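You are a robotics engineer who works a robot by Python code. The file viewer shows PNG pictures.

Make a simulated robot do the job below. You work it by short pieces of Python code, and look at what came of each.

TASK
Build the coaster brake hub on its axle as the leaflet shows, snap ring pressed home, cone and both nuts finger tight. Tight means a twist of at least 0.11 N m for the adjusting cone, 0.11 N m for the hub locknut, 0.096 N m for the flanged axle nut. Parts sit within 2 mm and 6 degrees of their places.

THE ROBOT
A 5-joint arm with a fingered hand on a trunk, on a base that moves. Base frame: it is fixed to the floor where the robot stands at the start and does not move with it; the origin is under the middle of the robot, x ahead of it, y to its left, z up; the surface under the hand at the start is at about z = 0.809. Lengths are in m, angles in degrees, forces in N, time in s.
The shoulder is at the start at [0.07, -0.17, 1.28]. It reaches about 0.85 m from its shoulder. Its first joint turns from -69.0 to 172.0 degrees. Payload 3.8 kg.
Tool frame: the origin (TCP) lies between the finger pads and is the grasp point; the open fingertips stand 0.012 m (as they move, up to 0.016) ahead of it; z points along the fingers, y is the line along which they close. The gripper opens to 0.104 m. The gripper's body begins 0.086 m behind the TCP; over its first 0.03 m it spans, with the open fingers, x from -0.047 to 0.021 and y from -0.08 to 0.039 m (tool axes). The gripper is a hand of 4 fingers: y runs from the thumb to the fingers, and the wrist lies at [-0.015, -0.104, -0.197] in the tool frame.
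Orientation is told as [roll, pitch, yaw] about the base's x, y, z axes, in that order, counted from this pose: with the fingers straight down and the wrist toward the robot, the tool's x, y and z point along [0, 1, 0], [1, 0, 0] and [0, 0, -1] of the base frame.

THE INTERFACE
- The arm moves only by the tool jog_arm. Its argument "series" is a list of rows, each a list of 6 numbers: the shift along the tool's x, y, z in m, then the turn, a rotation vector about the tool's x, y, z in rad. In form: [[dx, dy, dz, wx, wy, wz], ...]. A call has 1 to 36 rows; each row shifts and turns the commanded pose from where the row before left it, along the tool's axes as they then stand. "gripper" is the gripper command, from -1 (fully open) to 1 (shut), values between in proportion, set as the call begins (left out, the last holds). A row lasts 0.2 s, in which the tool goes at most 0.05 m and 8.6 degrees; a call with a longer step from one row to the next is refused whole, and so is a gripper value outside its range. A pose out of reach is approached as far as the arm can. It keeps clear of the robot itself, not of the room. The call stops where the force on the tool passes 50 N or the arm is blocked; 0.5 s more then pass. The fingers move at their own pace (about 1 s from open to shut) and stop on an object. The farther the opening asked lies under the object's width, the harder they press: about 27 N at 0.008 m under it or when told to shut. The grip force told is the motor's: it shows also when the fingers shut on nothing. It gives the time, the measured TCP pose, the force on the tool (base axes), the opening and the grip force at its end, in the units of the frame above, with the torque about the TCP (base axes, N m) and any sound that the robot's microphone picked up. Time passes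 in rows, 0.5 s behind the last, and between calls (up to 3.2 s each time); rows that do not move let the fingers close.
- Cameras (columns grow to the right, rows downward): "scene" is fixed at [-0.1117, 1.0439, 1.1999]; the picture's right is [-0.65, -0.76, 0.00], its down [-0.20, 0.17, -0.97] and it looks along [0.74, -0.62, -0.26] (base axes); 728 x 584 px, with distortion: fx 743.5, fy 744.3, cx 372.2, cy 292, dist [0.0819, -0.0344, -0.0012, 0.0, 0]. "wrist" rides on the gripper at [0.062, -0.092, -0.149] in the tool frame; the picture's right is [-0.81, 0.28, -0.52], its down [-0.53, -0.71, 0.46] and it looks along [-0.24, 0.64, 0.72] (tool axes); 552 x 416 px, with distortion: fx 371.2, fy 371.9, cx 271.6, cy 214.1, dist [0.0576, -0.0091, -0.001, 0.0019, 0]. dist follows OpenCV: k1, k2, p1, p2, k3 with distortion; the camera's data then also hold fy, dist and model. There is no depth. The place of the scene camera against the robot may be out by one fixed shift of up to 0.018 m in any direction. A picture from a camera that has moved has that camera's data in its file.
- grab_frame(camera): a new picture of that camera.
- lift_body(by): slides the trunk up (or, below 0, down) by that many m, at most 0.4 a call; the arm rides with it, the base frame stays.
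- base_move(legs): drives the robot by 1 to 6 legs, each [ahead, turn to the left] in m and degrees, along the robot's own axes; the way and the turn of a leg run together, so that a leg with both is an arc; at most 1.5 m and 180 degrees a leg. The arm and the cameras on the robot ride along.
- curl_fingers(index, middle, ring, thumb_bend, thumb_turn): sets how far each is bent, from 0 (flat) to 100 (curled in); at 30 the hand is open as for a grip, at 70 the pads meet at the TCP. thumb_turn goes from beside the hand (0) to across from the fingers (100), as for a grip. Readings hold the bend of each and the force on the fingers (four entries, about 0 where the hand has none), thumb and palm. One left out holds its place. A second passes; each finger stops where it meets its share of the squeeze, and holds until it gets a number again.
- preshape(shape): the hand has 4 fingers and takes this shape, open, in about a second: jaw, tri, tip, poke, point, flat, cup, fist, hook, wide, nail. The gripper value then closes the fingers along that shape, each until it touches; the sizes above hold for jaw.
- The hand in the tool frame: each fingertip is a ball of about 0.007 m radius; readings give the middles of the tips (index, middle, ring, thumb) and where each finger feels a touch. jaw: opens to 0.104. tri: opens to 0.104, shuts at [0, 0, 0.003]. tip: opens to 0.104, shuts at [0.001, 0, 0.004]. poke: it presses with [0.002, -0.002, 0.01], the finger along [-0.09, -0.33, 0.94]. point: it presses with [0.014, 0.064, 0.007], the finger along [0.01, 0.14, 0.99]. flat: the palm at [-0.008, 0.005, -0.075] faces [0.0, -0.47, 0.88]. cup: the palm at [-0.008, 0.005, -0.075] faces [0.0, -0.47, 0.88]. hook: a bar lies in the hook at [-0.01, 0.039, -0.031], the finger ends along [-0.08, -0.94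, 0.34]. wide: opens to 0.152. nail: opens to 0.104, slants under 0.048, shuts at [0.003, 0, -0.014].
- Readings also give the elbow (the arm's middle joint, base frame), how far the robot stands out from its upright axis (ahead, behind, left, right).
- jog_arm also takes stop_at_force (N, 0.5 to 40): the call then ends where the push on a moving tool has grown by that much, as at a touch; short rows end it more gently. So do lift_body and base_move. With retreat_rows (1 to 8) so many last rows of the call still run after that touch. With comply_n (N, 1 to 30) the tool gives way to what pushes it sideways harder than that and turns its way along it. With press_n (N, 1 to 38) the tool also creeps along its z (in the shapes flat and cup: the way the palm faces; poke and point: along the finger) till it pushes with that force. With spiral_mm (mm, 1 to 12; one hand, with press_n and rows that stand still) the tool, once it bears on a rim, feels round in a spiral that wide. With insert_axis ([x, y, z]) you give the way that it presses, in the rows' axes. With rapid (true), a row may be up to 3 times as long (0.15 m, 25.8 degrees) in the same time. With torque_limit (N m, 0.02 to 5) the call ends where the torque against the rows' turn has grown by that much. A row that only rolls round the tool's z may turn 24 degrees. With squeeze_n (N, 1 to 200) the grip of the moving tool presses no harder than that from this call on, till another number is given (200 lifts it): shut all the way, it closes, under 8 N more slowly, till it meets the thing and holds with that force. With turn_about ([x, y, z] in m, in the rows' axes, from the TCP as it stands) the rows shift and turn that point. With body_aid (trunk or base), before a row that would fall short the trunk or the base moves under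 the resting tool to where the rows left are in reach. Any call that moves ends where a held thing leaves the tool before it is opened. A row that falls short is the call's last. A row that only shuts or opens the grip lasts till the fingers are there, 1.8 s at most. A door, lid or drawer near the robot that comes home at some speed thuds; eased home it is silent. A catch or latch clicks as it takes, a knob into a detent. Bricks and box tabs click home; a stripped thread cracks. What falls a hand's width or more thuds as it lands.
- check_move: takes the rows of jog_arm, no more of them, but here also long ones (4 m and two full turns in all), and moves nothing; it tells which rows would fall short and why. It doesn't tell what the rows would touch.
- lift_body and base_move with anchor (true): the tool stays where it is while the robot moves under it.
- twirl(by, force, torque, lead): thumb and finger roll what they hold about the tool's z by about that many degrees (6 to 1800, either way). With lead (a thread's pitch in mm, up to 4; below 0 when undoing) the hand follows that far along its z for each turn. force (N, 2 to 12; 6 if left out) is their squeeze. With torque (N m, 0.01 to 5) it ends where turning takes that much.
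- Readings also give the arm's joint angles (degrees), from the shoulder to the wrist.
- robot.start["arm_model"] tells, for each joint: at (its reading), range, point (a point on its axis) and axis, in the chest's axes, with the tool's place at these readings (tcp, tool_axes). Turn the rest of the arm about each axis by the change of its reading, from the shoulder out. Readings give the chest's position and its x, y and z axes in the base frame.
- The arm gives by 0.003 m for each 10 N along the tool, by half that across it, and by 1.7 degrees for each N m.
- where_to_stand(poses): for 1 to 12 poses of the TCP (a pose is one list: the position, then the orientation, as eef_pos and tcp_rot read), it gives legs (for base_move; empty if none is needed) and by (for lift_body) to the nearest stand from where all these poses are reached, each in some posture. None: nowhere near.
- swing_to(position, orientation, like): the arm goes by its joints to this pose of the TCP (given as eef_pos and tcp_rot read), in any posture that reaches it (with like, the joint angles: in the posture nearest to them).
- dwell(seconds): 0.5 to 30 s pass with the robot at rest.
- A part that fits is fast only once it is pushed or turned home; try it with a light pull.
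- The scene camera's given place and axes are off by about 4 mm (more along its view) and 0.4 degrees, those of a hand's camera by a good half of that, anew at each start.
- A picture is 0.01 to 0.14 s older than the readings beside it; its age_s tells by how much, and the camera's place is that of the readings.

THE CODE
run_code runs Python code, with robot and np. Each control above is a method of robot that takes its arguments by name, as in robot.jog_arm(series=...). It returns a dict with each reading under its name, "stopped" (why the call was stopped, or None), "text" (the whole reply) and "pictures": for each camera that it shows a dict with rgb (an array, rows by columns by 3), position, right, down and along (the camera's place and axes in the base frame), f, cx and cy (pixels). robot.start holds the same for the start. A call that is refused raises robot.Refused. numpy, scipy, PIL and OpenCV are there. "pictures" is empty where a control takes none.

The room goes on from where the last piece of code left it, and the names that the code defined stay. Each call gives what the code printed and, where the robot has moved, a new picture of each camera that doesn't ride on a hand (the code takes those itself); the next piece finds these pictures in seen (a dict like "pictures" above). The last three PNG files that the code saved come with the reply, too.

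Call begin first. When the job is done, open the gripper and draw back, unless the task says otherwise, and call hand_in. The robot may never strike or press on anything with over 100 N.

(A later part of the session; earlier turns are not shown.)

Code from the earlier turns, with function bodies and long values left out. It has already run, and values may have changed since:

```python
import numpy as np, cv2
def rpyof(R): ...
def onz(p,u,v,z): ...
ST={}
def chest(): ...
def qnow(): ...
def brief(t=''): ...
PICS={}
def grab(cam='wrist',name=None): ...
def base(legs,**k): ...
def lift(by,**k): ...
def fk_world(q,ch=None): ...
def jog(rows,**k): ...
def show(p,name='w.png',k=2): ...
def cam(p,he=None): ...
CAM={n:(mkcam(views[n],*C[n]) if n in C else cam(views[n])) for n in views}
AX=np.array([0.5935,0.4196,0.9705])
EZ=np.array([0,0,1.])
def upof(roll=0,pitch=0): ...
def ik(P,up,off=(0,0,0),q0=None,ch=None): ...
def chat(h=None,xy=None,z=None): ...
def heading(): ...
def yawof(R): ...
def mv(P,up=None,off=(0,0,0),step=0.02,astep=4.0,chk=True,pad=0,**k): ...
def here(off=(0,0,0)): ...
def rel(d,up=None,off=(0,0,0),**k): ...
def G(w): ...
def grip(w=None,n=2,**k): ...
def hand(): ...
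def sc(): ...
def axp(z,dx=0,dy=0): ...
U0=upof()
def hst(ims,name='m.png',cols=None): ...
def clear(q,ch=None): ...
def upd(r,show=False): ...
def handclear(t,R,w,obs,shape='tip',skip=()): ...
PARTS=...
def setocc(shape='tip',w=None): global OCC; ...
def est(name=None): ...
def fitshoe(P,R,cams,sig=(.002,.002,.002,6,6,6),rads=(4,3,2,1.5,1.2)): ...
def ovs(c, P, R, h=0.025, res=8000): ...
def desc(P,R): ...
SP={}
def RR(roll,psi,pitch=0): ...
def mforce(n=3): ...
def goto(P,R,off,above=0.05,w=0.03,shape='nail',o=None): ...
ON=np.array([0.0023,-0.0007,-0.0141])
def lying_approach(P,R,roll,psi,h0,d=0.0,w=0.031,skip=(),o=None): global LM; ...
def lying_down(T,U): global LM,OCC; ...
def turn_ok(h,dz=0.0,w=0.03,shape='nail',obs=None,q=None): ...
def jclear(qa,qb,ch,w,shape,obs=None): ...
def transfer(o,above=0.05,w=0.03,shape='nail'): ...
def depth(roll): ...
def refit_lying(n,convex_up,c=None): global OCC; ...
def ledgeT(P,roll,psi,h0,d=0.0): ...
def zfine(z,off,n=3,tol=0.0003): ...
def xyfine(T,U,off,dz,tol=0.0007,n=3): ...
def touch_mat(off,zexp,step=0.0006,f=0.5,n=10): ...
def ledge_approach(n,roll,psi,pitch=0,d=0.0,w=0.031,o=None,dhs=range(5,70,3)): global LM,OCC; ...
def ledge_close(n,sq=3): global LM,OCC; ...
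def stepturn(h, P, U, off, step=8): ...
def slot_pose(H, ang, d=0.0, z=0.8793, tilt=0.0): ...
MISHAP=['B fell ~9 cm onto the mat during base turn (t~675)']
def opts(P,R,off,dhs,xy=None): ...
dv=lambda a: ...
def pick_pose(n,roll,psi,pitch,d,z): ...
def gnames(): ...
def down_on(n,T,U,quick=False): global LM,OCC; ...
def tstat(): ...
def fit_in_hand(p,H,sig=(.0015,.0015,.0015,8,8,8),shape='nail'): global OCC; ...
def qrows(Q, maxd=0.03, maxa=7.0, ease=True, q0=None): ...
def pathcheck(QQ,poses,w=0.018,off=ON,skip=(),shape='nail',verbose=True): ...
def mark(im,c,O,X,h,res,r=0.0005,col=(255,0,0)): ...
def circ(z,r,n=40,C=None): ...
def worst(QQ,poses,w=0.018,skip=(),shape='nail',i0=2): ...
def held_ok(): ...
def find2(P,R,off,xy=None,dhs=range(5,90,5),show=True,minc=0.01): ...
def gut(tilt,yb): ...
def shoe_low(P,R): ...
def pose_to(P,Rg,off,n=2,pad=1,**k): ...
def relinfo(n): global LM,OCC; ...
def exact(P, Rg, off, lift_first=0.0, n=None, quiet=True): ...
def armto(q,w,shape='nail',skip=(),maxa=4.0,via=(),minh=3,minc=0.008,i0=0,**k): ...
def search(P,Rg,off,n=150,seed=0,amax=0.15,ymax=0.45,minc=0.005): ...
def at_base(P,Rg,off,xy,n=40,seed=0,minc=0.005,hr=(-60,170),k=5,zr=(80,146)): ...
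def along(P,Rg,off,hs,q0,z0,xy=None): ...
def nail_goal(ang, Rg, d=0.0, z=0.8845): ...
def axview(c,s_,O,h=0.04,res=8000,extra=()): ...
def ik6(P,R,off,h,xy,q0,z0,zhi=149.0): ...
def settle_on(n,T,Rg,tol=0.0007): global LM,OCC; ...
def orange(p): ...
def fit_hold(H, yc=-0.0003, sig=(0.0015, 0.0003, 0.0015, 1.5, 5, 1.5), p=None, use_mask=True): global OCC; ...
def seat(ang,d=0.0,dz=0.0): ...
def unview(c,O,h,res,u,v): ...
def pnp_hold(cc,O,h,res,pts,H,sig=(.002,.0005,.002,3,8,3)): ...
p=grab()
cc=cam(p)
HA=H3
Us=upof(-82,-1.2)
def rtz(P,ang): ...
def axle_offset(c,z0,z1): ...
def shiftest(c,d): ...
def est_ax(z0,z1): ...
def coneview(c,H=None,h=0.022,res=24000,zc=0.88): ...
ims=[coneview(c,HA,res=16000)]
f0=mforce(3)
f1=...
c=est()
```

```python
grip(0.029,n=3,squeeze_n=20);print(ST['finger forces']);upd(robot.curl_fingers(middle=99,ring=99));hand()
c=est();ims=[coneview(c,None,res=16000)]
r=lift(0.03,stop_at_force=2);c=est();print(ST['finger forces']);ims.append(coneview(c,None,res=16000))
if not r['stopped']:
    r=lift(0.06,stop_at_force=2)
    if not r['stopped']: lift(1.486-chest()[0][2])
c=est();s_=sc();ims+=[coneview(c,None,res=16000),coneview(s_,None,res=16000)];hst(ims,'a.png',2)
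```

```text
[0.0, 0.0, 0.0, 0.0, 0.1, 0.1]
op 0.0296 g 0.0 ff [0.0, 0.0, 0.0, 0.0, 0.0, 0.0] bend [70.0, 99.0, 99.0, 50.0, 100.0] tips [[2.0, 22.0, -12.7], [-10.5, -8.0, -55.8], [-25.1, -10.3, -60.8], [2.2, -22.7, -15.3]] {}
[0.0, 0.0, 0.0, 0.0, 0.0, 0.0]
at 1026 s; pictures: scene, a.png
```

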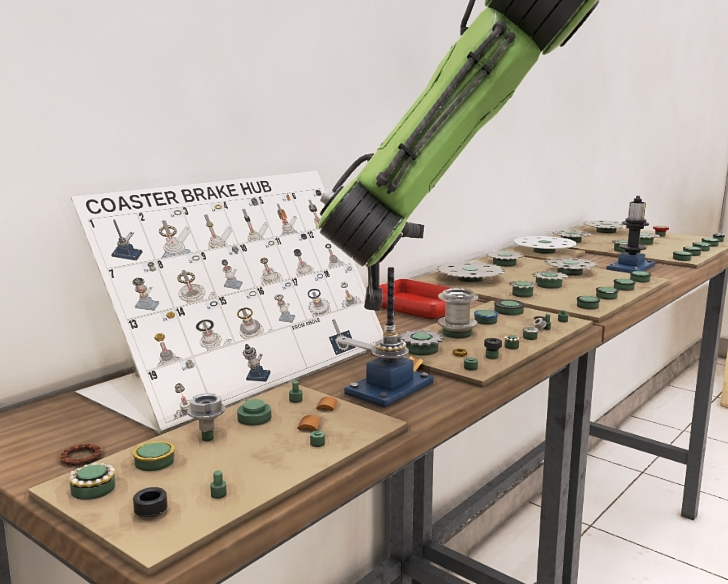

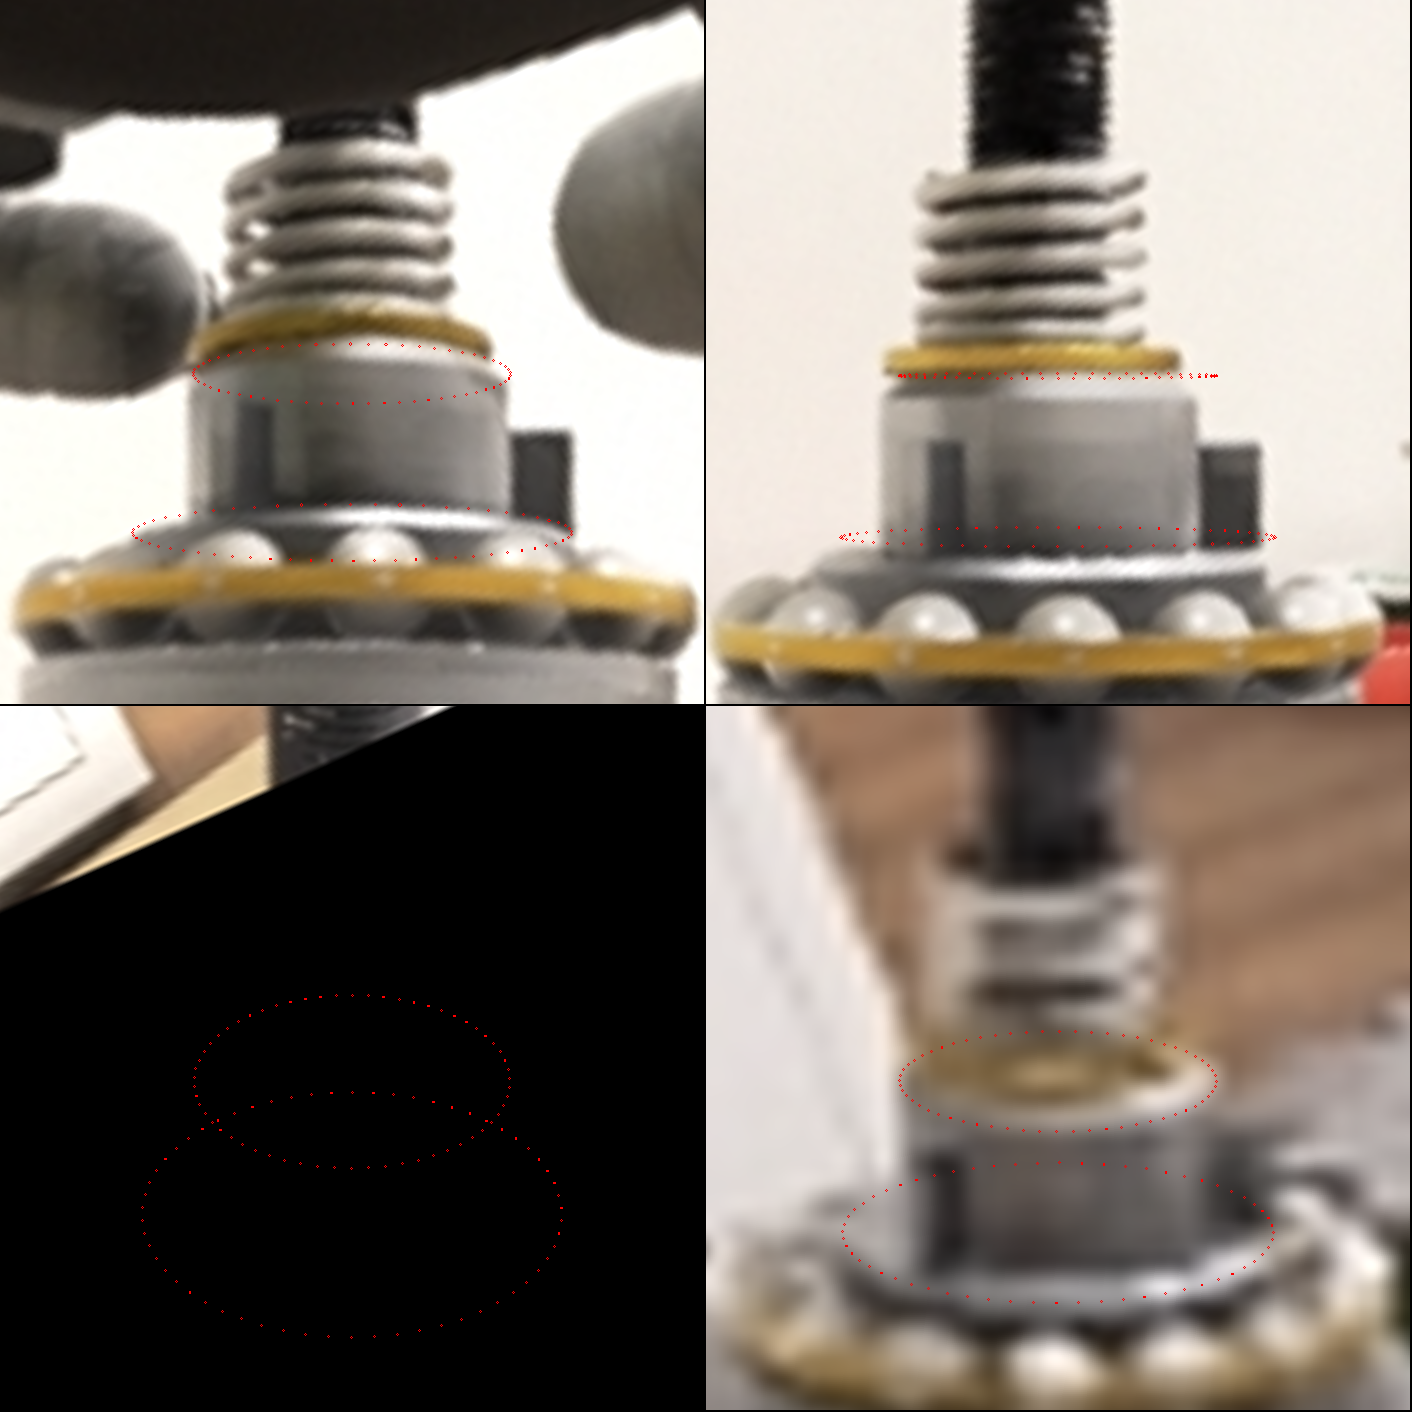

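```python
MISHAP.append('A toppled off the cone at release and fell ~5 cm onto the fixture plate (t~1018)')
qv,e,_=ik([0.60,0.45,1.03],upof(-40,8),ON,q0=(-50,55,80,-60,65));print(qv,e)
s_=sc();print(onz(s_,409,377,0.82))
hst([ovs(s_,axp(0.83,0.0,-0.03),None,0.06,7000)],'a.png')
for roll in (-20,0,20):
  for h in (100,80,60,45):
    q,e,Rr=ik([0.56,0.36,1.02],upof(roll,0),ON,(0,h-20,100,-80,70),chat(h));print(roll,h,q.round(),round(e,3),round(yawof(Rr)),clear(q,chat(h)))
```

```text
[-65.      60.9561  92.2176 -77.8485  91.3154] 0.3599191697576864
[0.5722 0.4034 0.82  ]
-20 100 [-65.  49.  93. -88. 127.] 0.525 2 (0.12, 'wrist-axle')
-20 80 [-65.  69. 105. -75. 119.] 0.24 11 (0.137, 'wrist-axle')
-20 60 [-50.  74. 107. -47.  79.] 0.0 37 (0.154, 'wrist-axle')
-20 45 [-10.  37. 104. -71.  32.] 0.0 20 (0.15, 'wrist-axle')
0 100 [-65.  47.  93. -87. 164.] 0.585 -31 (0.125, 'wrist-axle')
0 80 [-65.  66. 105. -75. 152.] 0.31 -19 (0.14, 'wrist-axle')
0 60 [-60.  84. 105. -41. 124.] 0.0 13 (0.158, 'wrist-axle')
0 45 [ -6.  36. 102. -83.  74.] 0.0 -20 (0.151, 'wrist-axle')
20 100 [-65.  47.  93. -87. 171.] 0.581 -38 (0.125, 'wrist-axle')
20 80 [-65.  65. 105. -75. 171.] 0.264 -35 (0.143, 'wrist-axle')
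20 60 [-50.  70. 107. -53. 146.] 0.0 -22 (0.16, 'wrist-axle')
20 45 [-16.  40. 105. -68. 100.] 0.0 -29 (0.158, 'wrist-axle')
at 1026 s; pictures: a.png
```

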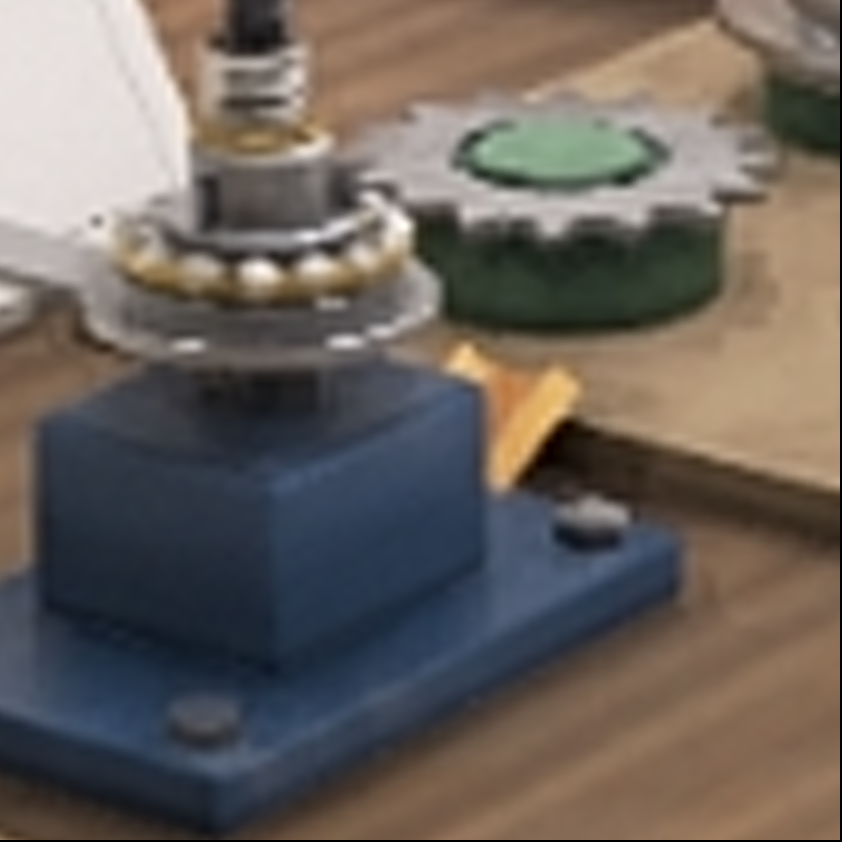

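```python
PARTS.pop('A',None);PARTS['cone']=(AX[0],AX[1],0.025,0.868)
qv,e,Rr=ik([0.60,0.50,1.06],upof(-60,0),ON,q0=qnow());print(qv,e,yawof(Rr))
q2,e,Rr=ik([0.58,0.60,1.06],upof(-10,0),ON,q0=(-30,50,90,-80,90));print(q2,e,yawof(Rr));assert e<2e-3
armto(q2,0.03,via=[qv],minh=15,maxa=6)
o=at_base([0.59,0.30,0.90],RR(0,0),ON,chest()[0][:2],hr=(0,70),zr=(125,146))
```

```text
[-65.      67.1544  97.5564 -87.4819  84.2277] 0.09358294844018865 42.5652281721219
[-65.      73.8987 100.2439 -77.4113 136.3846] 0.46826590969047005 19.88216430021546
Traceback (most recent call last):
  File "code179", line 4, in <module>
    q2,e,Rr=ik([0.58,0.60,1.06],upof(-10,0),ON,q0=(-30,50,90,-80,90));print(q2,e,yawof(Rr));assert e<2e-3
                                                                                                   ^^^^^^
AssertionError
at 1026 s; pictures: none, as the robot has not moved
```

```python
def cfg_clear(q,ch,w,shape,skip=(),load=0.0):
    p,R=fk_world(q,ch);hc=handclear(p,R,w,PARTS,shape,skip=skip)[0];cl=clear(q,ch);m=min(hc[0]*1e-3-load,cl[0],p[2]-0.86-load)
    if p[1]>0.8 and p[0]<0.42: m=min(m,p[2]-1.1)
    return m,hc,cl,p
def restage(h1,q1,w=0.03,shape='nail',step=14,minc=0.015,dry=False,first='arm',load=0.0,maxa=6):
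    h0=heading();q0=qnow();z=chest()[0][2];q1=np.array(q1,float);n=max(1,int(np.ceil(abs(h1-h0)/step)));seq=[];h,q=h0,q0
    for i in range(1,n+1):
        hi_,qi=h0+(h1-h0)*i/n,q0+(q1-q0)*i/n
        seq+=[('q',h,q,qi),('h',qi,h,hi_)] if first=='arm' else [('h',q,h,hi_),('q',hi_,q,qi)];h,q=hi_,qi
    wst=(9,)
    for k,a,b,c_ in seq:
        m=int(np.abs(np.array(c_)-np.array(b)).max()/2.5)+2
        for s in np.linspace(0,1,m)[1:]:
            v=b+(c_-b)*s;r=cfg_clear(v,chat(a,None,z),w,shape,load=load) if k=='q' else cfg_clear(a,chat(v,None,z),w,shape,load=load)
            if r[0]<wst[0]:wst=r
    print('restage',n,'worst',wst)
    if dry: return wst[0]
    assert wst[0]>minc
    for k,a,b,c_ in seq:
        if k=='q':
            rows,_,_=qrows([c_],maxa=maxa,maxd=0.03)
            for i in range(0,len(rows),36): r=jog(rows[i:i+36]);assert not r['stopped']
        elif abs(c_-heading())>0.7: r=base([[0,c_-heading()]]);assert not r['stopped']
    brief('restage')
qm=np.array([-50,60,92,-88,75.]);print(fk_world(qm)[0],rpyof(fk_world(qm)[1]))
o=at_base([0.60,0.30,0.90],RR(0,0),ON,chest()[0][:2],hr=(0,70),zr=(120,146))
```

```text
[0.5957 0.527  1.0229] [-59.4932  -2.8984  36.5575]
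    35.7 h 20.2 z 1.446 [16.0, 13.0, 68.0, -50.0, 20.0] (0.095, 'cam-axle')
    34.6 h 18.5 z 1.414 [17.0, 12.0, 74.0, -56.0, 19.0] (0.095, 'cam-axle')
    33.6 h 16.9 z 1.378 [18.0, 11.0, 81.0, -63.0, 17.0] (0.095, 'cam-axle')
    32.9 h 16.0 z 1.348 [19.0, 10.0, 85.0, -68.0, 16.0] (0.095, 'cam-axle')
    32.5 h 15.3 z 1.327 [20.0, 10.0, 88.0, -72.0, 15.0] (0.095, 'cam-axle')
at 1026 s; pictures: none, as the robot has not moved
```

```python
armto(qm,0.03,minh=15,maxa=6)
q1,e,Rr=ik([0.57,0.30,1.03],U0,ON,(12,17,95,-70,25),chat(20));print(q1,e,yawof(Rr))
restage(20,q1,step=14)
LM=None;c=est('f1');print(c['n']);show(PICS['f1'],'w.png',2)
```

```text
rows 9 ((0.105, 'wrist-axle'), (45.4, 'thumb0', 'axle')) zmin 1.023
[ 11.135   14.401   93.5132 -70.4486  23.939 ] 2.8653456186347833e-14 -2.35555034773385
restage 6 worst (0.0076, (7.6, 'index2', 'axle'), (0.096, 'wrist-axle'), array([0.5298, 0.3687, 0.9371]))
Traceback (most recent call last):
  File "code181", line 4, in <module>
    restage(20,q1,step=14)
    ~~~~~~~^^^^^^^^^^^^^^^
  File "code180", line 19, in restage
    assert wst[0]>minc
           ^^^^^^^^^^^
AssertionError
at 1029 s; pictures: scene
```

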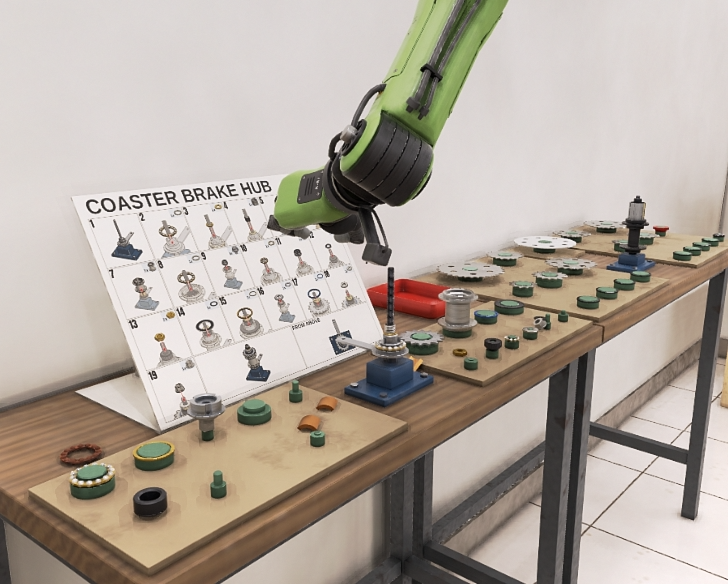

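```python
qmid,e,_=ik([0.57,0.47,1.05],upof(-25,0),ON,(-15,38,112,-85,50),chat(58));print(qmid,e)
restage(58,qmid,step=14);restage(20,q1,step=13)
LM=None;c=est('f1');print(c['n']);show(PICS['f1'],'w.png',2)
```

```text
[ -9.2154  41.8126 105.8766 -77.6322  34.7668] 5.118993038589639e-15
restage 3 worst (0.0674, (67.4, 'index0', 'axle'), (0.15, 'wrist-axle'), array([0.552 , 0.4688, 0.991 ]))
restage t 1039.2 p [0.5757, 0.4644, 1.0373] rpy [-24.9, -0.1, 29.3] F [0.4, 0.8, -0.6] T [0.01, 0.01, 0.02] op 0.0296 g 0.1 q [-9.2, 41.8, 105.5, -77.1, 34.8] base [-0.0405, 0.3778, 58.2] cz 1.4877
restage 3 worst (0.0453, (45.3, 'index0', 'axle'), (0.142, 'wrist-axle'), array([0.5676, 0.4078, 1.0097]))
restage t 1048.5 p [0.5711, 0.2973, 1.015] rpy [0.0, 0.1, -2.4] F [-0.4, -0.8, -0.2] T [0.04, -0.01, 0.0] op 0.0296 g 0.1 q [11.2, 14.4, 93.4, -70.4, 23.9] base [-0.0376, 0.3804, 20.1] cz 1.4856
34
at 1048 s; pictures: scene, w.png
```

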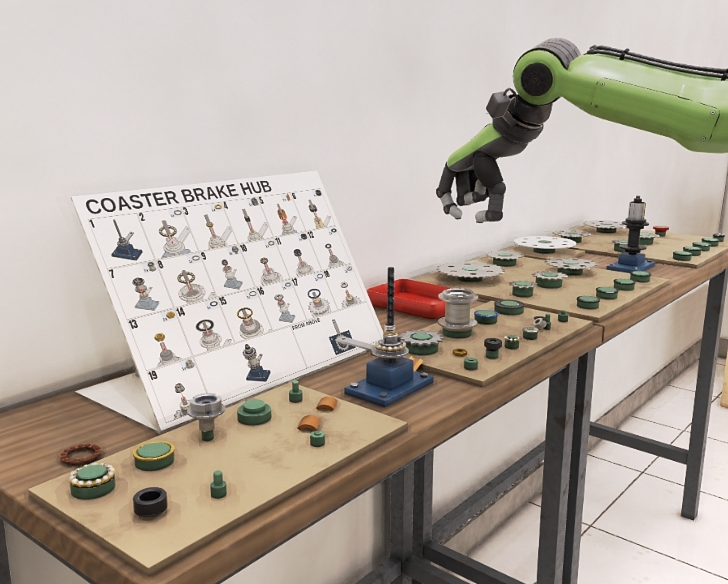

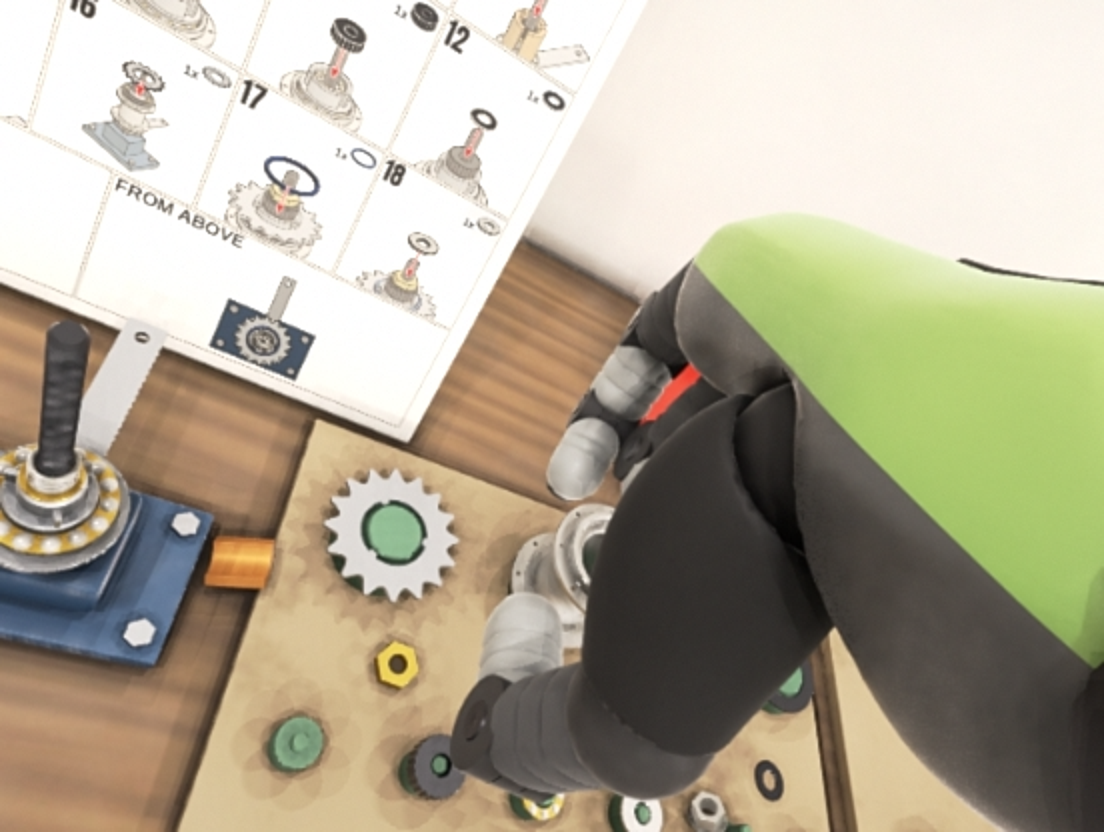

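```python
Pa=onz(c,120,281,0.811);print(Pa)
Rg=RR(-12,28);o=at_base(Pa+[0,0,0.008],Rg,ON,chest()[0][:2],hr=(0,70),zr=(120,146));print(handclear(Pa+[0,0,0.008]-Rg@ON,Rg,0.031,PARTS,'nail'))
o=along(Pa+[0,0,0.008],Rg,ON,range(20,50,4),(10,12,80,-50,0),1.35)
```

```text
[0.6228 0.3509 0.811 ]
    22.0 h 11.1 z 1.227 [29.0, -1.0, 78.0, -69.0, -21.0] (0.043, 'wrist-cone')
    21.9 h 10.9 z 1.271 [28.0, -1.0, 71.0, -60.0, -21.0] (0.043, 'wrist-cone')
    21.7 h 10.5 z 1.349 [30.0, -1.0, 52.0, -44.0, -21.0] (0.043, 'wrist-cone')
    21.6 h 10.3 z 1.374 [32.0, -1.0, 43.0, -36.0, -21.0] (0.043, 'wrist-cone')
    12.2 h 69.8 z 1.33 [-54.0, 70.0, 84.0, -27.0, 98.0] (0.043, 'wrist-cone')
[(7.7, 'index0', 'plate'), (8.2, 'ring1', 'sprocket'), (9.0, 'ring0', 'sprocket')]
at 1048 s; pictures: none, as the robot has not moved
```

```python
mv([0.60,0.32,1.0],U0,ON);lift(-0.10);c=est('f2');s_=sc();print(c['n'])
best=[]
for az in (-62,-55):
  for el in (15,25):
    Zs=dv(az)*np.cos(np.radians(el))+EZ*np.sin(np.radians(el));Ys=dv(az+90);Xs=np.cross(Ys,Zs);Xs=Xs if Xs[2]<0 else -Xs;Ys=np.cross(Zs,Xs)
    setocc('nail');P,R=fitshoe(Pa,np.c_[Xs,Ys,Zs],[c,CAM['f1']],(.003,.003,.003,6,6,6),(6,4,3,2,1.5,1.2));print(desc(P,R));OCC=None
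hst([ovs(c,P,R,0.025,12000),ovs(CAM['f1'],P,R,0.025,12000),ovs(s_,P,R,0.025,12000)],'a.png')
```

```text
11
P [0.6224 0.3509 0.8114] convex az/el -70.1 -70.4 chord 16.6 1.2 axis -73.8 19.6
P [0.6224 0.3509 0.8114] convex az/el -70.1 -70.0 chord 16.6 1.2 axis -73.8 20.0
P [0.6225 0.3509 0.8113] convex az/el -69.9 -70.4 chord 16.7 1.2 axis -73.7 19.5
P [0.6225 0.3509 0.8113] convex az/el -70.0 -70.0 chord 16.7 1.2 axis -73.8 20.0
at 1052 s; pictures: scene, a.png
```

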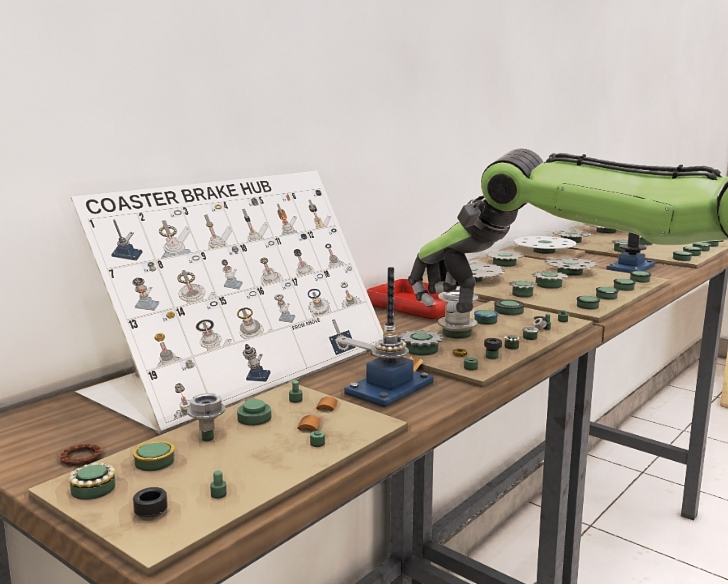

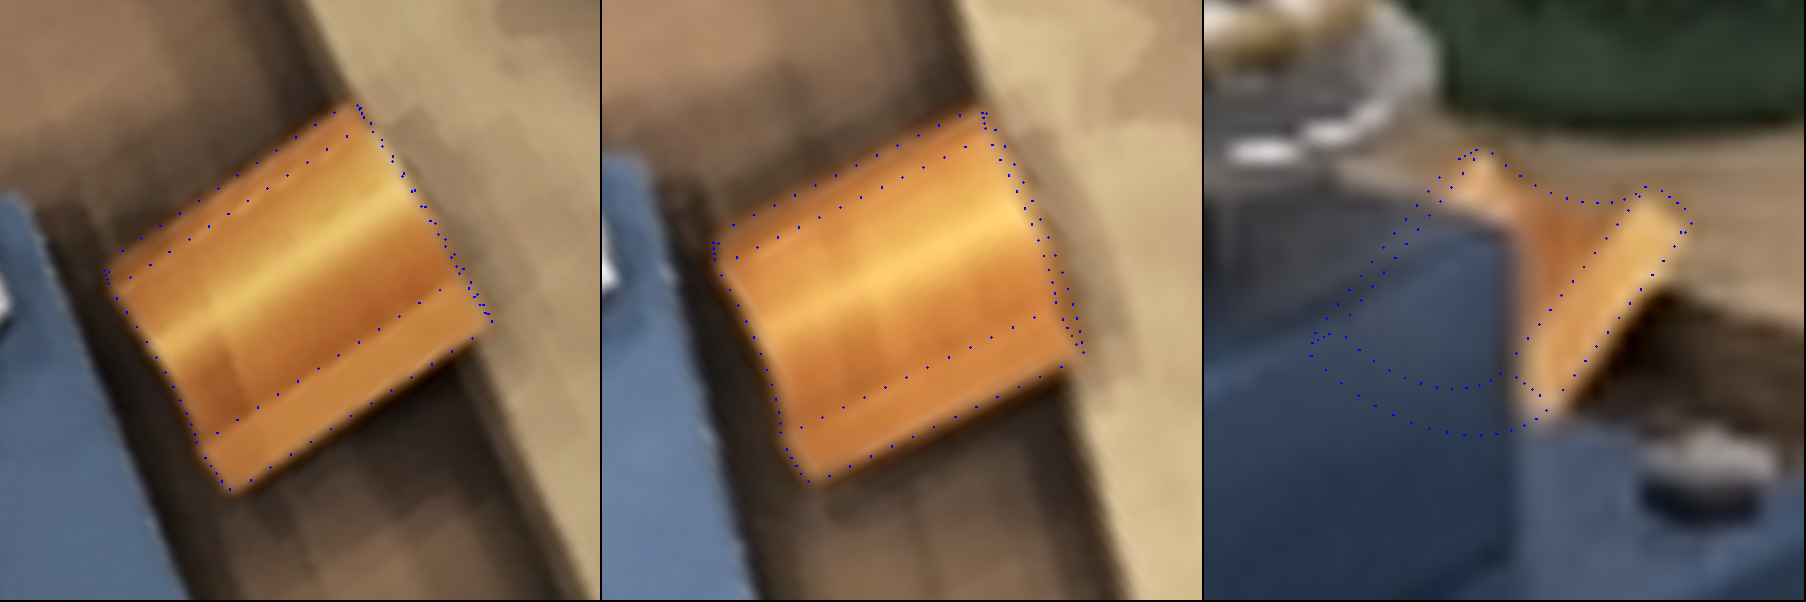

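```python
SP['A']=(P,R);TA=P+R@np.array([-0.0067,0,0.003]);RA=RR(-14,16.7,-1.2)
print(TA,handclear(TA-RA@ON,RA,0.031,PARTS,'nail'))
oo=along(TA,RA,ON,range(17,40,3),(15,8,70,-45,-5),1.35)
for sq in (1,20):
    grip(0.016,n=1,squeeze_n=20);t0=ST['time'];r=grip(0.031,n=1,squeeze_n=sq);print(sq,round(ST['time']-t0,2),ST['opening'])
grip(0.016,n=1,squeeze_n=20);t0=ST['time'];r=jog([[0,0,-0.0001,0,0,0]],gripper=G(0.06),squeeze_n=1);print(round(ST['time']-t0,2),ST['opening'])
grip(0.016,n=1,squeeze_n=20);t0=ST['time'];r=jog([[0,0,0.0001,0,0,0]],gripper=G(0.06),squeeze_n=20);print(round(ST['time']-t0,2),ST['opening'])
grip(0.031,squeeze_n=20)
```

```text
[0.6225 0.3503 0.8187] [(6.4, 'thumb0', 'plate'), (6.5, 'ring2', 'sprocket'), (7.4, 'ring1', 'sprocket')]
  h 26 z 1.175 [ 22.  17.  96. -82.   3.] sens -0.4 (0.035, 'wrist-axle')
  h 29 z 1.246 [ 16.  20.  89. -71.   8.] sens -0.5 (0.035, 'wrist-axle')
  h 32 z 1.292 [ 13.  22.  84. -62.  12.] sens -0.6 (0.035, 'wrist-axle')
  h 35 z 1.326 [ 10.  24.  79. -56.  16.] sens -0.7 (0.035, 'wrist-axle')
  h 38 z 1.353 [  8.  26.  74. -51.  20.] sens -0.8 (0.035, 'wrist-axle')
1 0.8 0.0302
20 0.6 0.031
1.1 0.0599
0.8 0.059
at 1062 s; pictures: scene
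```

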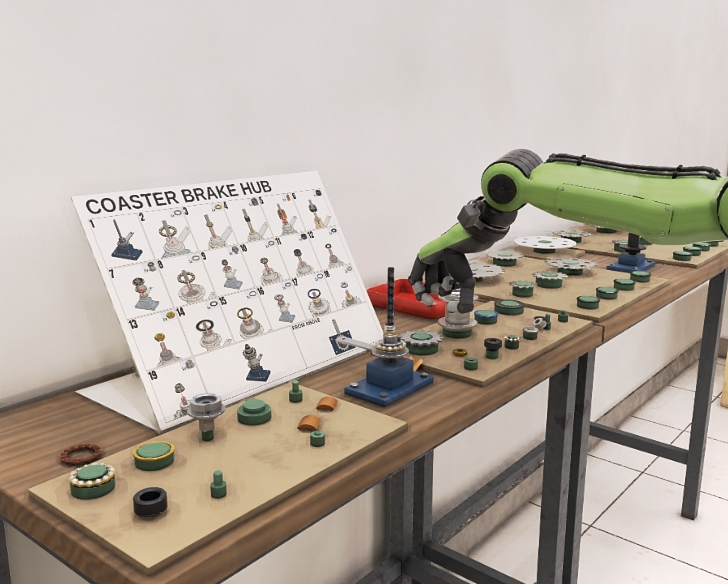

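```python
qp,zp=oo[38];lift(1.486-chest()[0][2])
q2,e,_=ik([0.60,0.30,1.02],upof(-14,0),ON,(5,28,95,-70,25),chat(38));print(q2,e)
restage(38,q2,step=9)
qp,zp,e=ik6(TA,RA,ON,heading(),chest()[0][:2],qp,zp);armto(qp,0.031,minh=10)
lift(zp+0.04-chest()[0][2],stop_at_force=3);LM=None;c=est();print(c['n'],here(ON)-TA,rpyof(c['R']))
setocc('nail');hst([ovs(c,P,R,0.035,10000),ovs(sc(),P,R,0.07,5000)],'a.png');OCC=None
```

```text
[  2.0759  33.9327  93.7365 -75.2737  39.4739] 2.2026699752803806e-11
restage 2 worst (0.11120000000000001, (111.2, 'thumb0', 'axle'), (0.149, 'wrist-axle'), array([0.5945, 0.2967, 0.9819]))
restage t 1071.1 p [0.6007, 0.2989, 1.0099] rpy [-14.1, -0.2, -0.6] F [0.5, 0.2, 0.1] T [0.0, 0.02, 0.01] op 0.0317 g 0.1 q [1.7, 34.2, 94.2, -75.2, 39.7] base [-0.041, 0.3736, 38.0] cz 1.4822
rows 7 ((0.076, 'wrist-axle'), (50.5, 'thumb2', 'axle')) zmin 0.934
8 [ 0.0001 -0.0017  0.0398] [-13.8982  -1.0533  16.6301]
at 1079 s; pictures: scene, a.png
```

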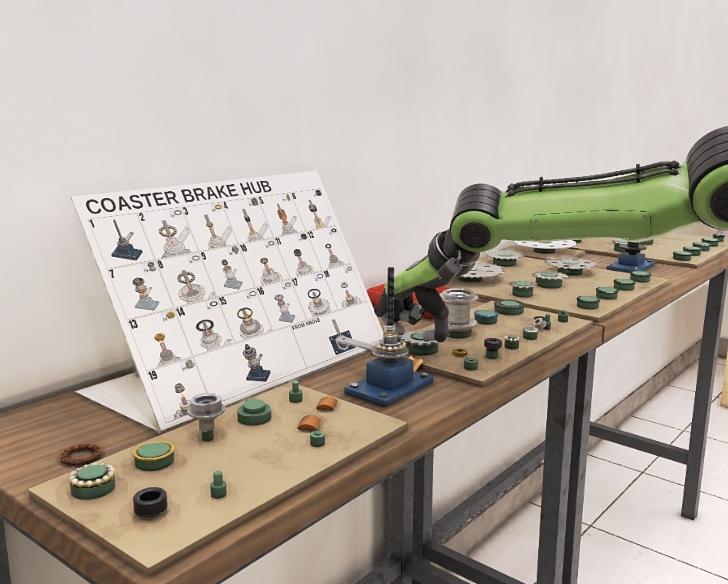

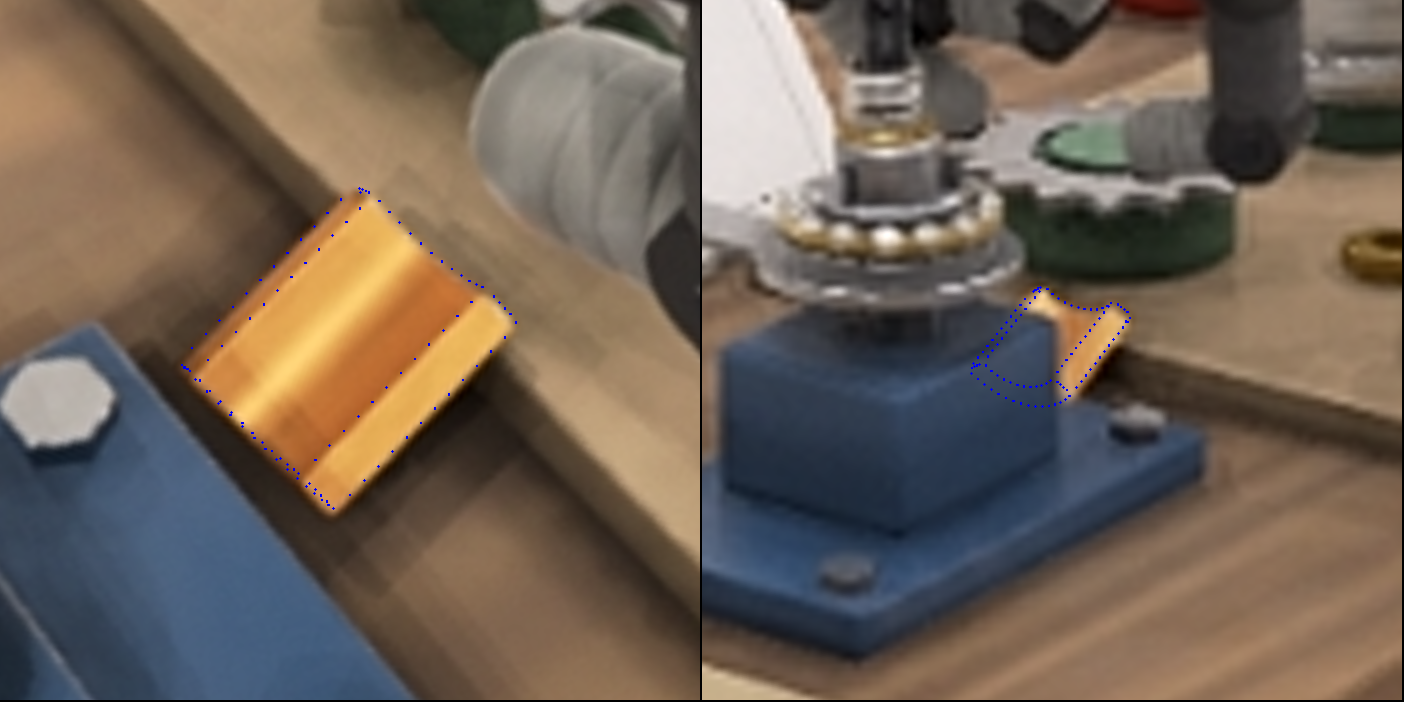

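```python
H=settle_on('A',TA,RA);c=est();print(c['n'],here(ON)-TA)
```

```text
[0.0, 0.0, 0.0, 0.0, 0.1, 0.1]
[0.622  0.35   0.8189] [-14.   -1.2  16.8] in hand [ 4.8 -0.1 -7. ] chord [-0.003  1.     0.   ] tips [[-6.8, 23.7, 3.3], [-7.5, -24.0, 3.9]]
5 [-0.0005 -0.0003  0.0002]
at 1087 s; pictures: scene
```

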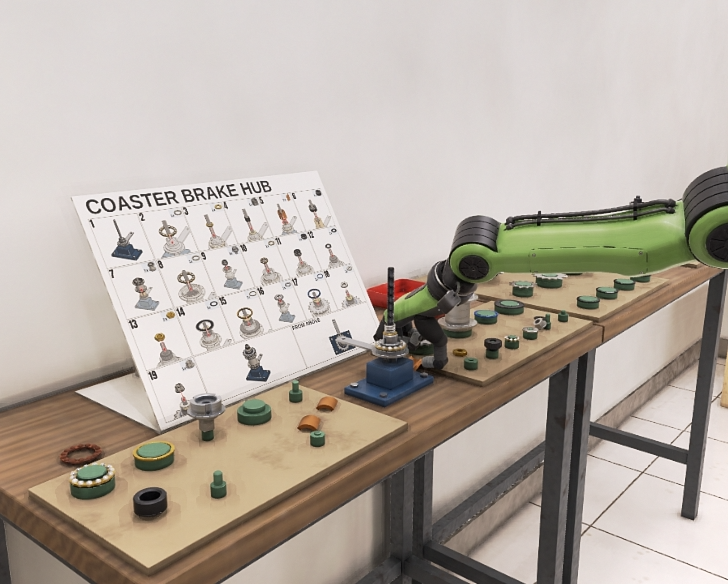

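```python
lift(-0.0006);grip(None,n=2,squeeze_n=5);print(tstat(),ST['mean force'])
lift(0.012);print(tstat())
for i in range(2):
    lift(0.006);lift(-0.006);jog([[0]*6]*4);print(tstat())
lift(-0.008)
for sq in (3,2,1,1,5):
    jog([[0]*6]*5,squeeze_n=sq);print('squeeze',sq,tstat(),ST['grip_force'],ST['bend'])
lift(0.008)
HA2,im=fit_hold(HA,yc=-0.0006,sig=(.0015,.0004,.001,2,3,2));hst([im],'a.png')
```

```text
(0.0166, 6.1, 5.9, [[0.8, 11.5, -8.6], [3.1, -11.6, -7.5]]) [0.02, 0.1, 0.06]
(0.0165, 6.0, 6.0, [[1.9, 10.6, -7.6], [3.1, -11.4, -8.1]])
(0.0165, 6.2, 6.1, [[1.9, 11.7, -8.3], [3.3, -12.1, -7.6]])
(0.0165, 6.3, 6.2, [[2.3, 10.5, -7.9], [2.9, -11.6, -8.2]])
squeeze 3 (0.0163, 5.9, 5.9, [[0.1, 9.8, -8.4], [3.9, -13.0, -8.0]]) 3.5 [73.0, 98.0, 100.0, 50.0, 100.0]
squeeze 2 (0.0171, 3.6, 3.5, [[-0.4, 10.1, -8.5], [3.2, -12.5, -8.0]]) 1.8 [73.0, 96.0, 98.0, 50.0, 100.0]
squeeze 1 (0.0171, 0.8, 1.0, [[0.6, 10.1, -8.0], [3.1, -13.2, -8.5]]) 1.8 [73.0, 95.0, 97.0, 50.0, 100.0]
squeeze 1 (0.0171, 0.6, 0.8, [[-1.1, 9.7, -8.7], [4.3, -14.4, -7.8]]) 1.3 [73.0, 95.0, 96.0, 50.0, 100.0]
squeeze 5 (0.0153, 6.1, 6.1, [[2.6, 10.1, -6.9], [2.1, -13.4, -8.1]]) 5.1 [73.0, 99.0, 100.0, 50.0, 100.0]
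hold [ 6.5 -0.6 -6.1] X [-0.169 -0.009  0.986] Z [-0.982 -0.082 -0.169]
at 1102 s; pictures: scene, a.png
```

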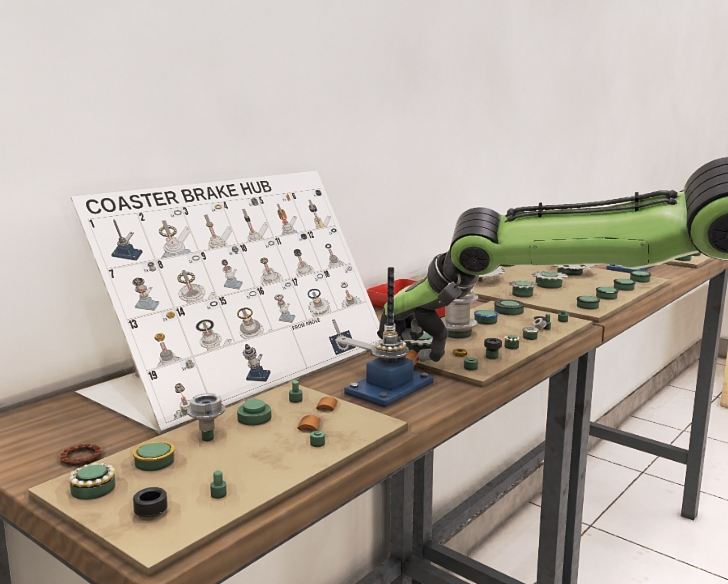

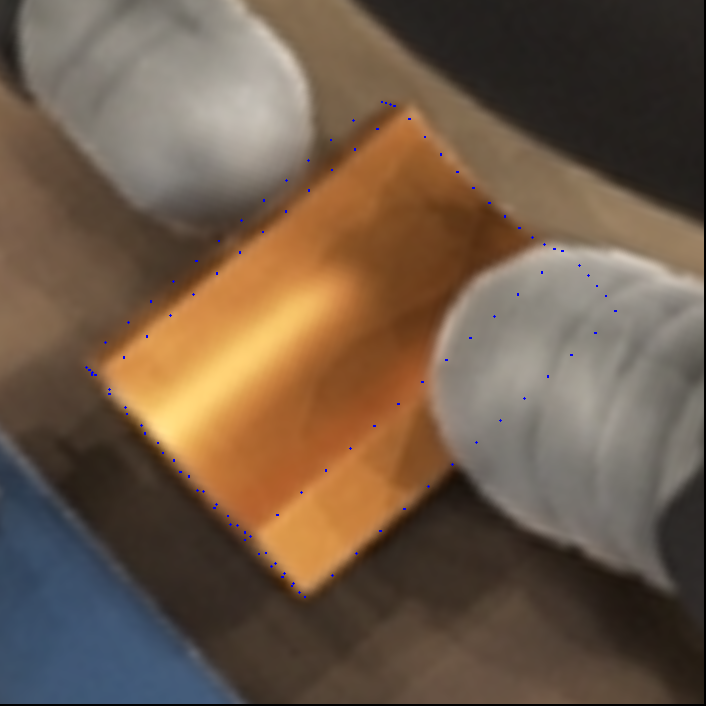

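```python
t0=ST['time'];ims=[];Hh=HA2
for i in range(4):
    lift(0.008);lift(-0.008);jog([[0,0.004,0,0,0,0],[0,-0.004,0,0,0,0]]*2+[[0]*6]*8)
    Hh,im=fit_hold(Hh,yc=-0.0008,sig=(.001,.0003,.001,2,3,2));ims.append(cv2.resize(im,(480,480)));print(round(ST['time']-t0,1),tstat())
    if not held_ok(): break
hst(ims,'a.png')
```

```text
hold [ 6.2 -0.7 -6.1] X [-0.178 -0.011  0.984] Z [-0.98  -0.086 -0.178]
4.0 (0.0153, 6.6, 6.6, [[1.4, 9.8, -8.3], [3.1, -13.0, -8.7]])
hold [ 6.2 -0.7 -6.2] X [-0.181 -0.01   0.983] Z [-0.98  -0.085 -0.181]
8.2 (0.0153, 6.9, 6.8, [[0.7, 10.0, -7.9], [3.0, -13.0, -7.8]])
hold [ 6.2 -0.7 -6.1] X [-0.18  -0.009  0.984] Z [-0.98  -0.084 -0.18 ]
12.2 (0.0153, 7.1, 6.9, [[1.1, 9.8, -8.1], [3.6, -13.1, -8.0]])
hold [ 6.2 -0.7 -6.1] X [-0.18  -0.009  0.984] Z [-0.98  -0.083 -0.18 ]
16.2 (0.0153, 7.2, 7.1, [[1.0, 10.7, -8.3], [3.5, -13.4, -8.1]])
at 1118 s; pictures: scene, a.png
```

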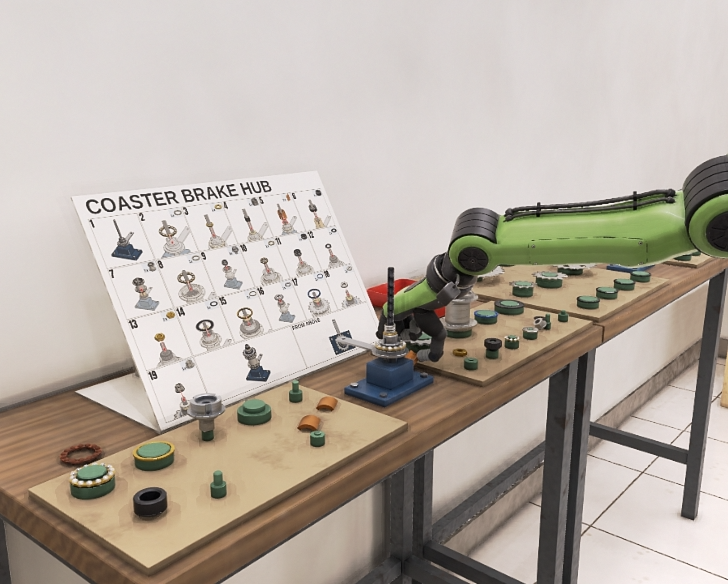

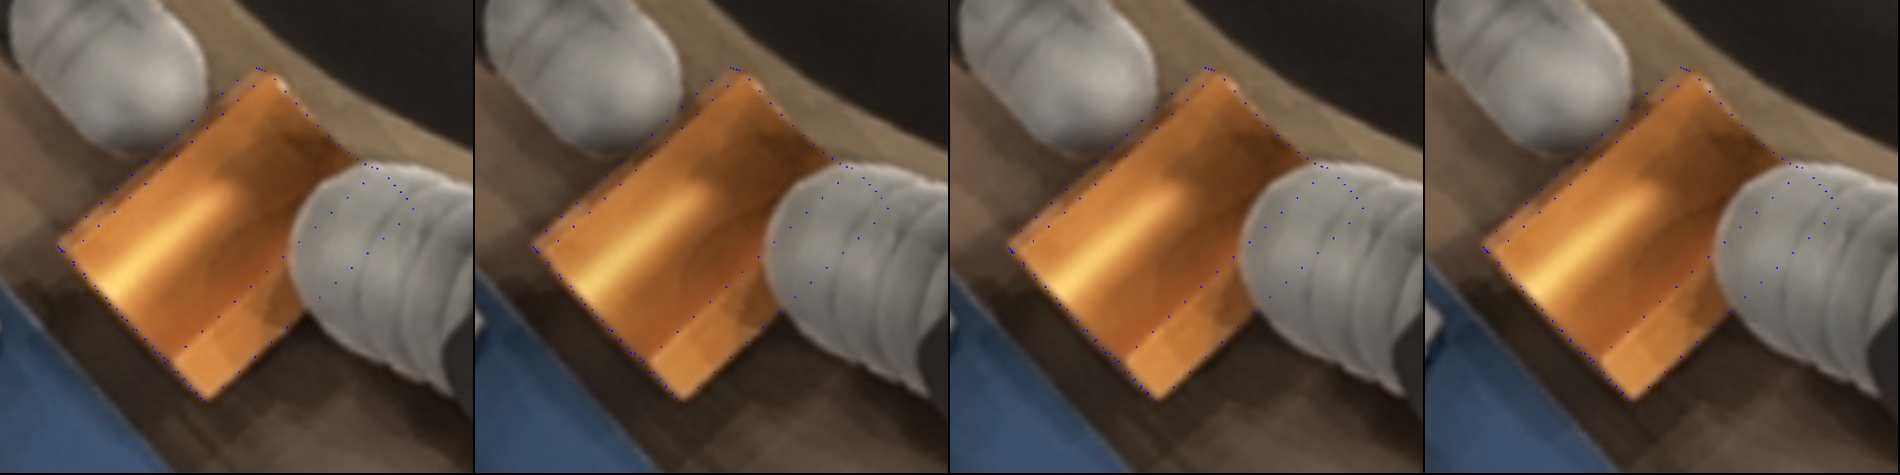

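```python
HA=Hh
lift(0.05,stop_at_force=3);lift(1.486-chest()[0][2])
q2,e,_=ik([0.62,0.33,1.03],upof(-20,0),ON,qnow());armto(q2,0.016,minh=15);assert held_ok()
qmid,e,_=ik([0.61,0.50,1.04],upof(-35,0),ON,(-9,42,105,-78,30),chat(60));print(qmid,e)
restage(60,qmid,0.016,step=8,load=0.015,maxa=5);print(tstat());assert held_ok()
qm2,e,_=ik([0.61,0.52,1.02],upof(-55,0),ON,(-30,50,100,-85,50),chat(82));print(qm2,e)
restage(82,qm2,0.016,step=8,load=0.015,maxa=5);print(tstat());assert held_ok()
qm3,e,_=ik([0.605,0.50,1.015],upof(-70,0),ON,(-45,55,85,-90,65),chat(100));print(qm3,e)
restage(100,qm3,0.016,step=9,load=0.015,maxa=5);print(tstat());assert held_ok()
LM=None;p=grab();cc=cam(p);HA,im=fit_hold(HA,yc=-0.0008,sig=(.001,.0003,.001,2,3,2),p=p);O=cc['tcp']+cc['R']@HA[0];hst([im],'a.png')
```

```text
rows 6 ((0.083, 'wrist-axle'), (54.5, 'thumb2', 'axle')) zmin 0.944
[ -9.2037  43.7598  98.0503 -58.978   15.2163] 2.0493007766535137e-12
restage 3 worst (0.044000000000000004, (59.0, 'thumb0', 'axle'), (0.134, 'wrist-axle'), array([0.6262, 0.4322, 1.0244]))
restage t 1132.2 p [0.6194, 0.4941, 1.0297] rpy [-34.9, -0.1, 52.1] F [-0.2, 0.4, -0.7] T [0.03, 0.01, 0.01] op 0.0152 g 5.1 q [-9.0, 43.7, 98.1, -59.0, 15.0] base [-0.037, 0.3707, 60.0] cz 1.4849
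(0.0152, 8.2, 7.2, [[0.9, 9.9, -7.5], [3.3, -12.7, -8.3]])
[ -6.9558  48.8351  75.718  -96.5294  48.4341] 0.1325243849776639
restage 3 worst (0.023899999999999998, (38.9, 'thumb0', 'axle'), (0.111, 'wrist-axle'), array([0.6295, 0.4108, 1.003 ]))
restage t 1142.0 p [0.6124, 0.5081, 1.0152] rpy [-49.1, 4.3, 8.2] F [-0.7, 0.1, -0.4] T [-0.02, 0.01, -0.02] op 0.0152 g 5.7 q [-7.3, 49.0, 76.1, -96.5, 48.7] base [-0.0405, 0.3729, 82.3] cz 1.484
(0.0152, 8.0, 6.8, [[1.1, 10.3, -7.7], [2.8, -12.7, -8.4]])
[-36.5991  52.7115  75.7083 -94.1221  60.7495] 4.099201295424576e-11
restage 2 worst (0.0139, (28.9, 'thumb0', 'axle'), (0.108, 'wrist-axle'), array([0.612 , 0.4199, 1.0001]))
Traceback (most recent call last):
  File "code190", line 10, in <module>
    restage(100,qm3,0.016,step=9,load=0.015,maxa=5);print(tstat());assert held_ok()
    ~~~~~~~^^^^^^^^^^^^^^^^^^^^^^^^^^^^^^^^^^^^^^^^
  File "code180", line 19, in restage
    assert wst[0]>minc
           ^^^^^^^^^^^
AssertionError
at 1142 s; pictures: scene
```

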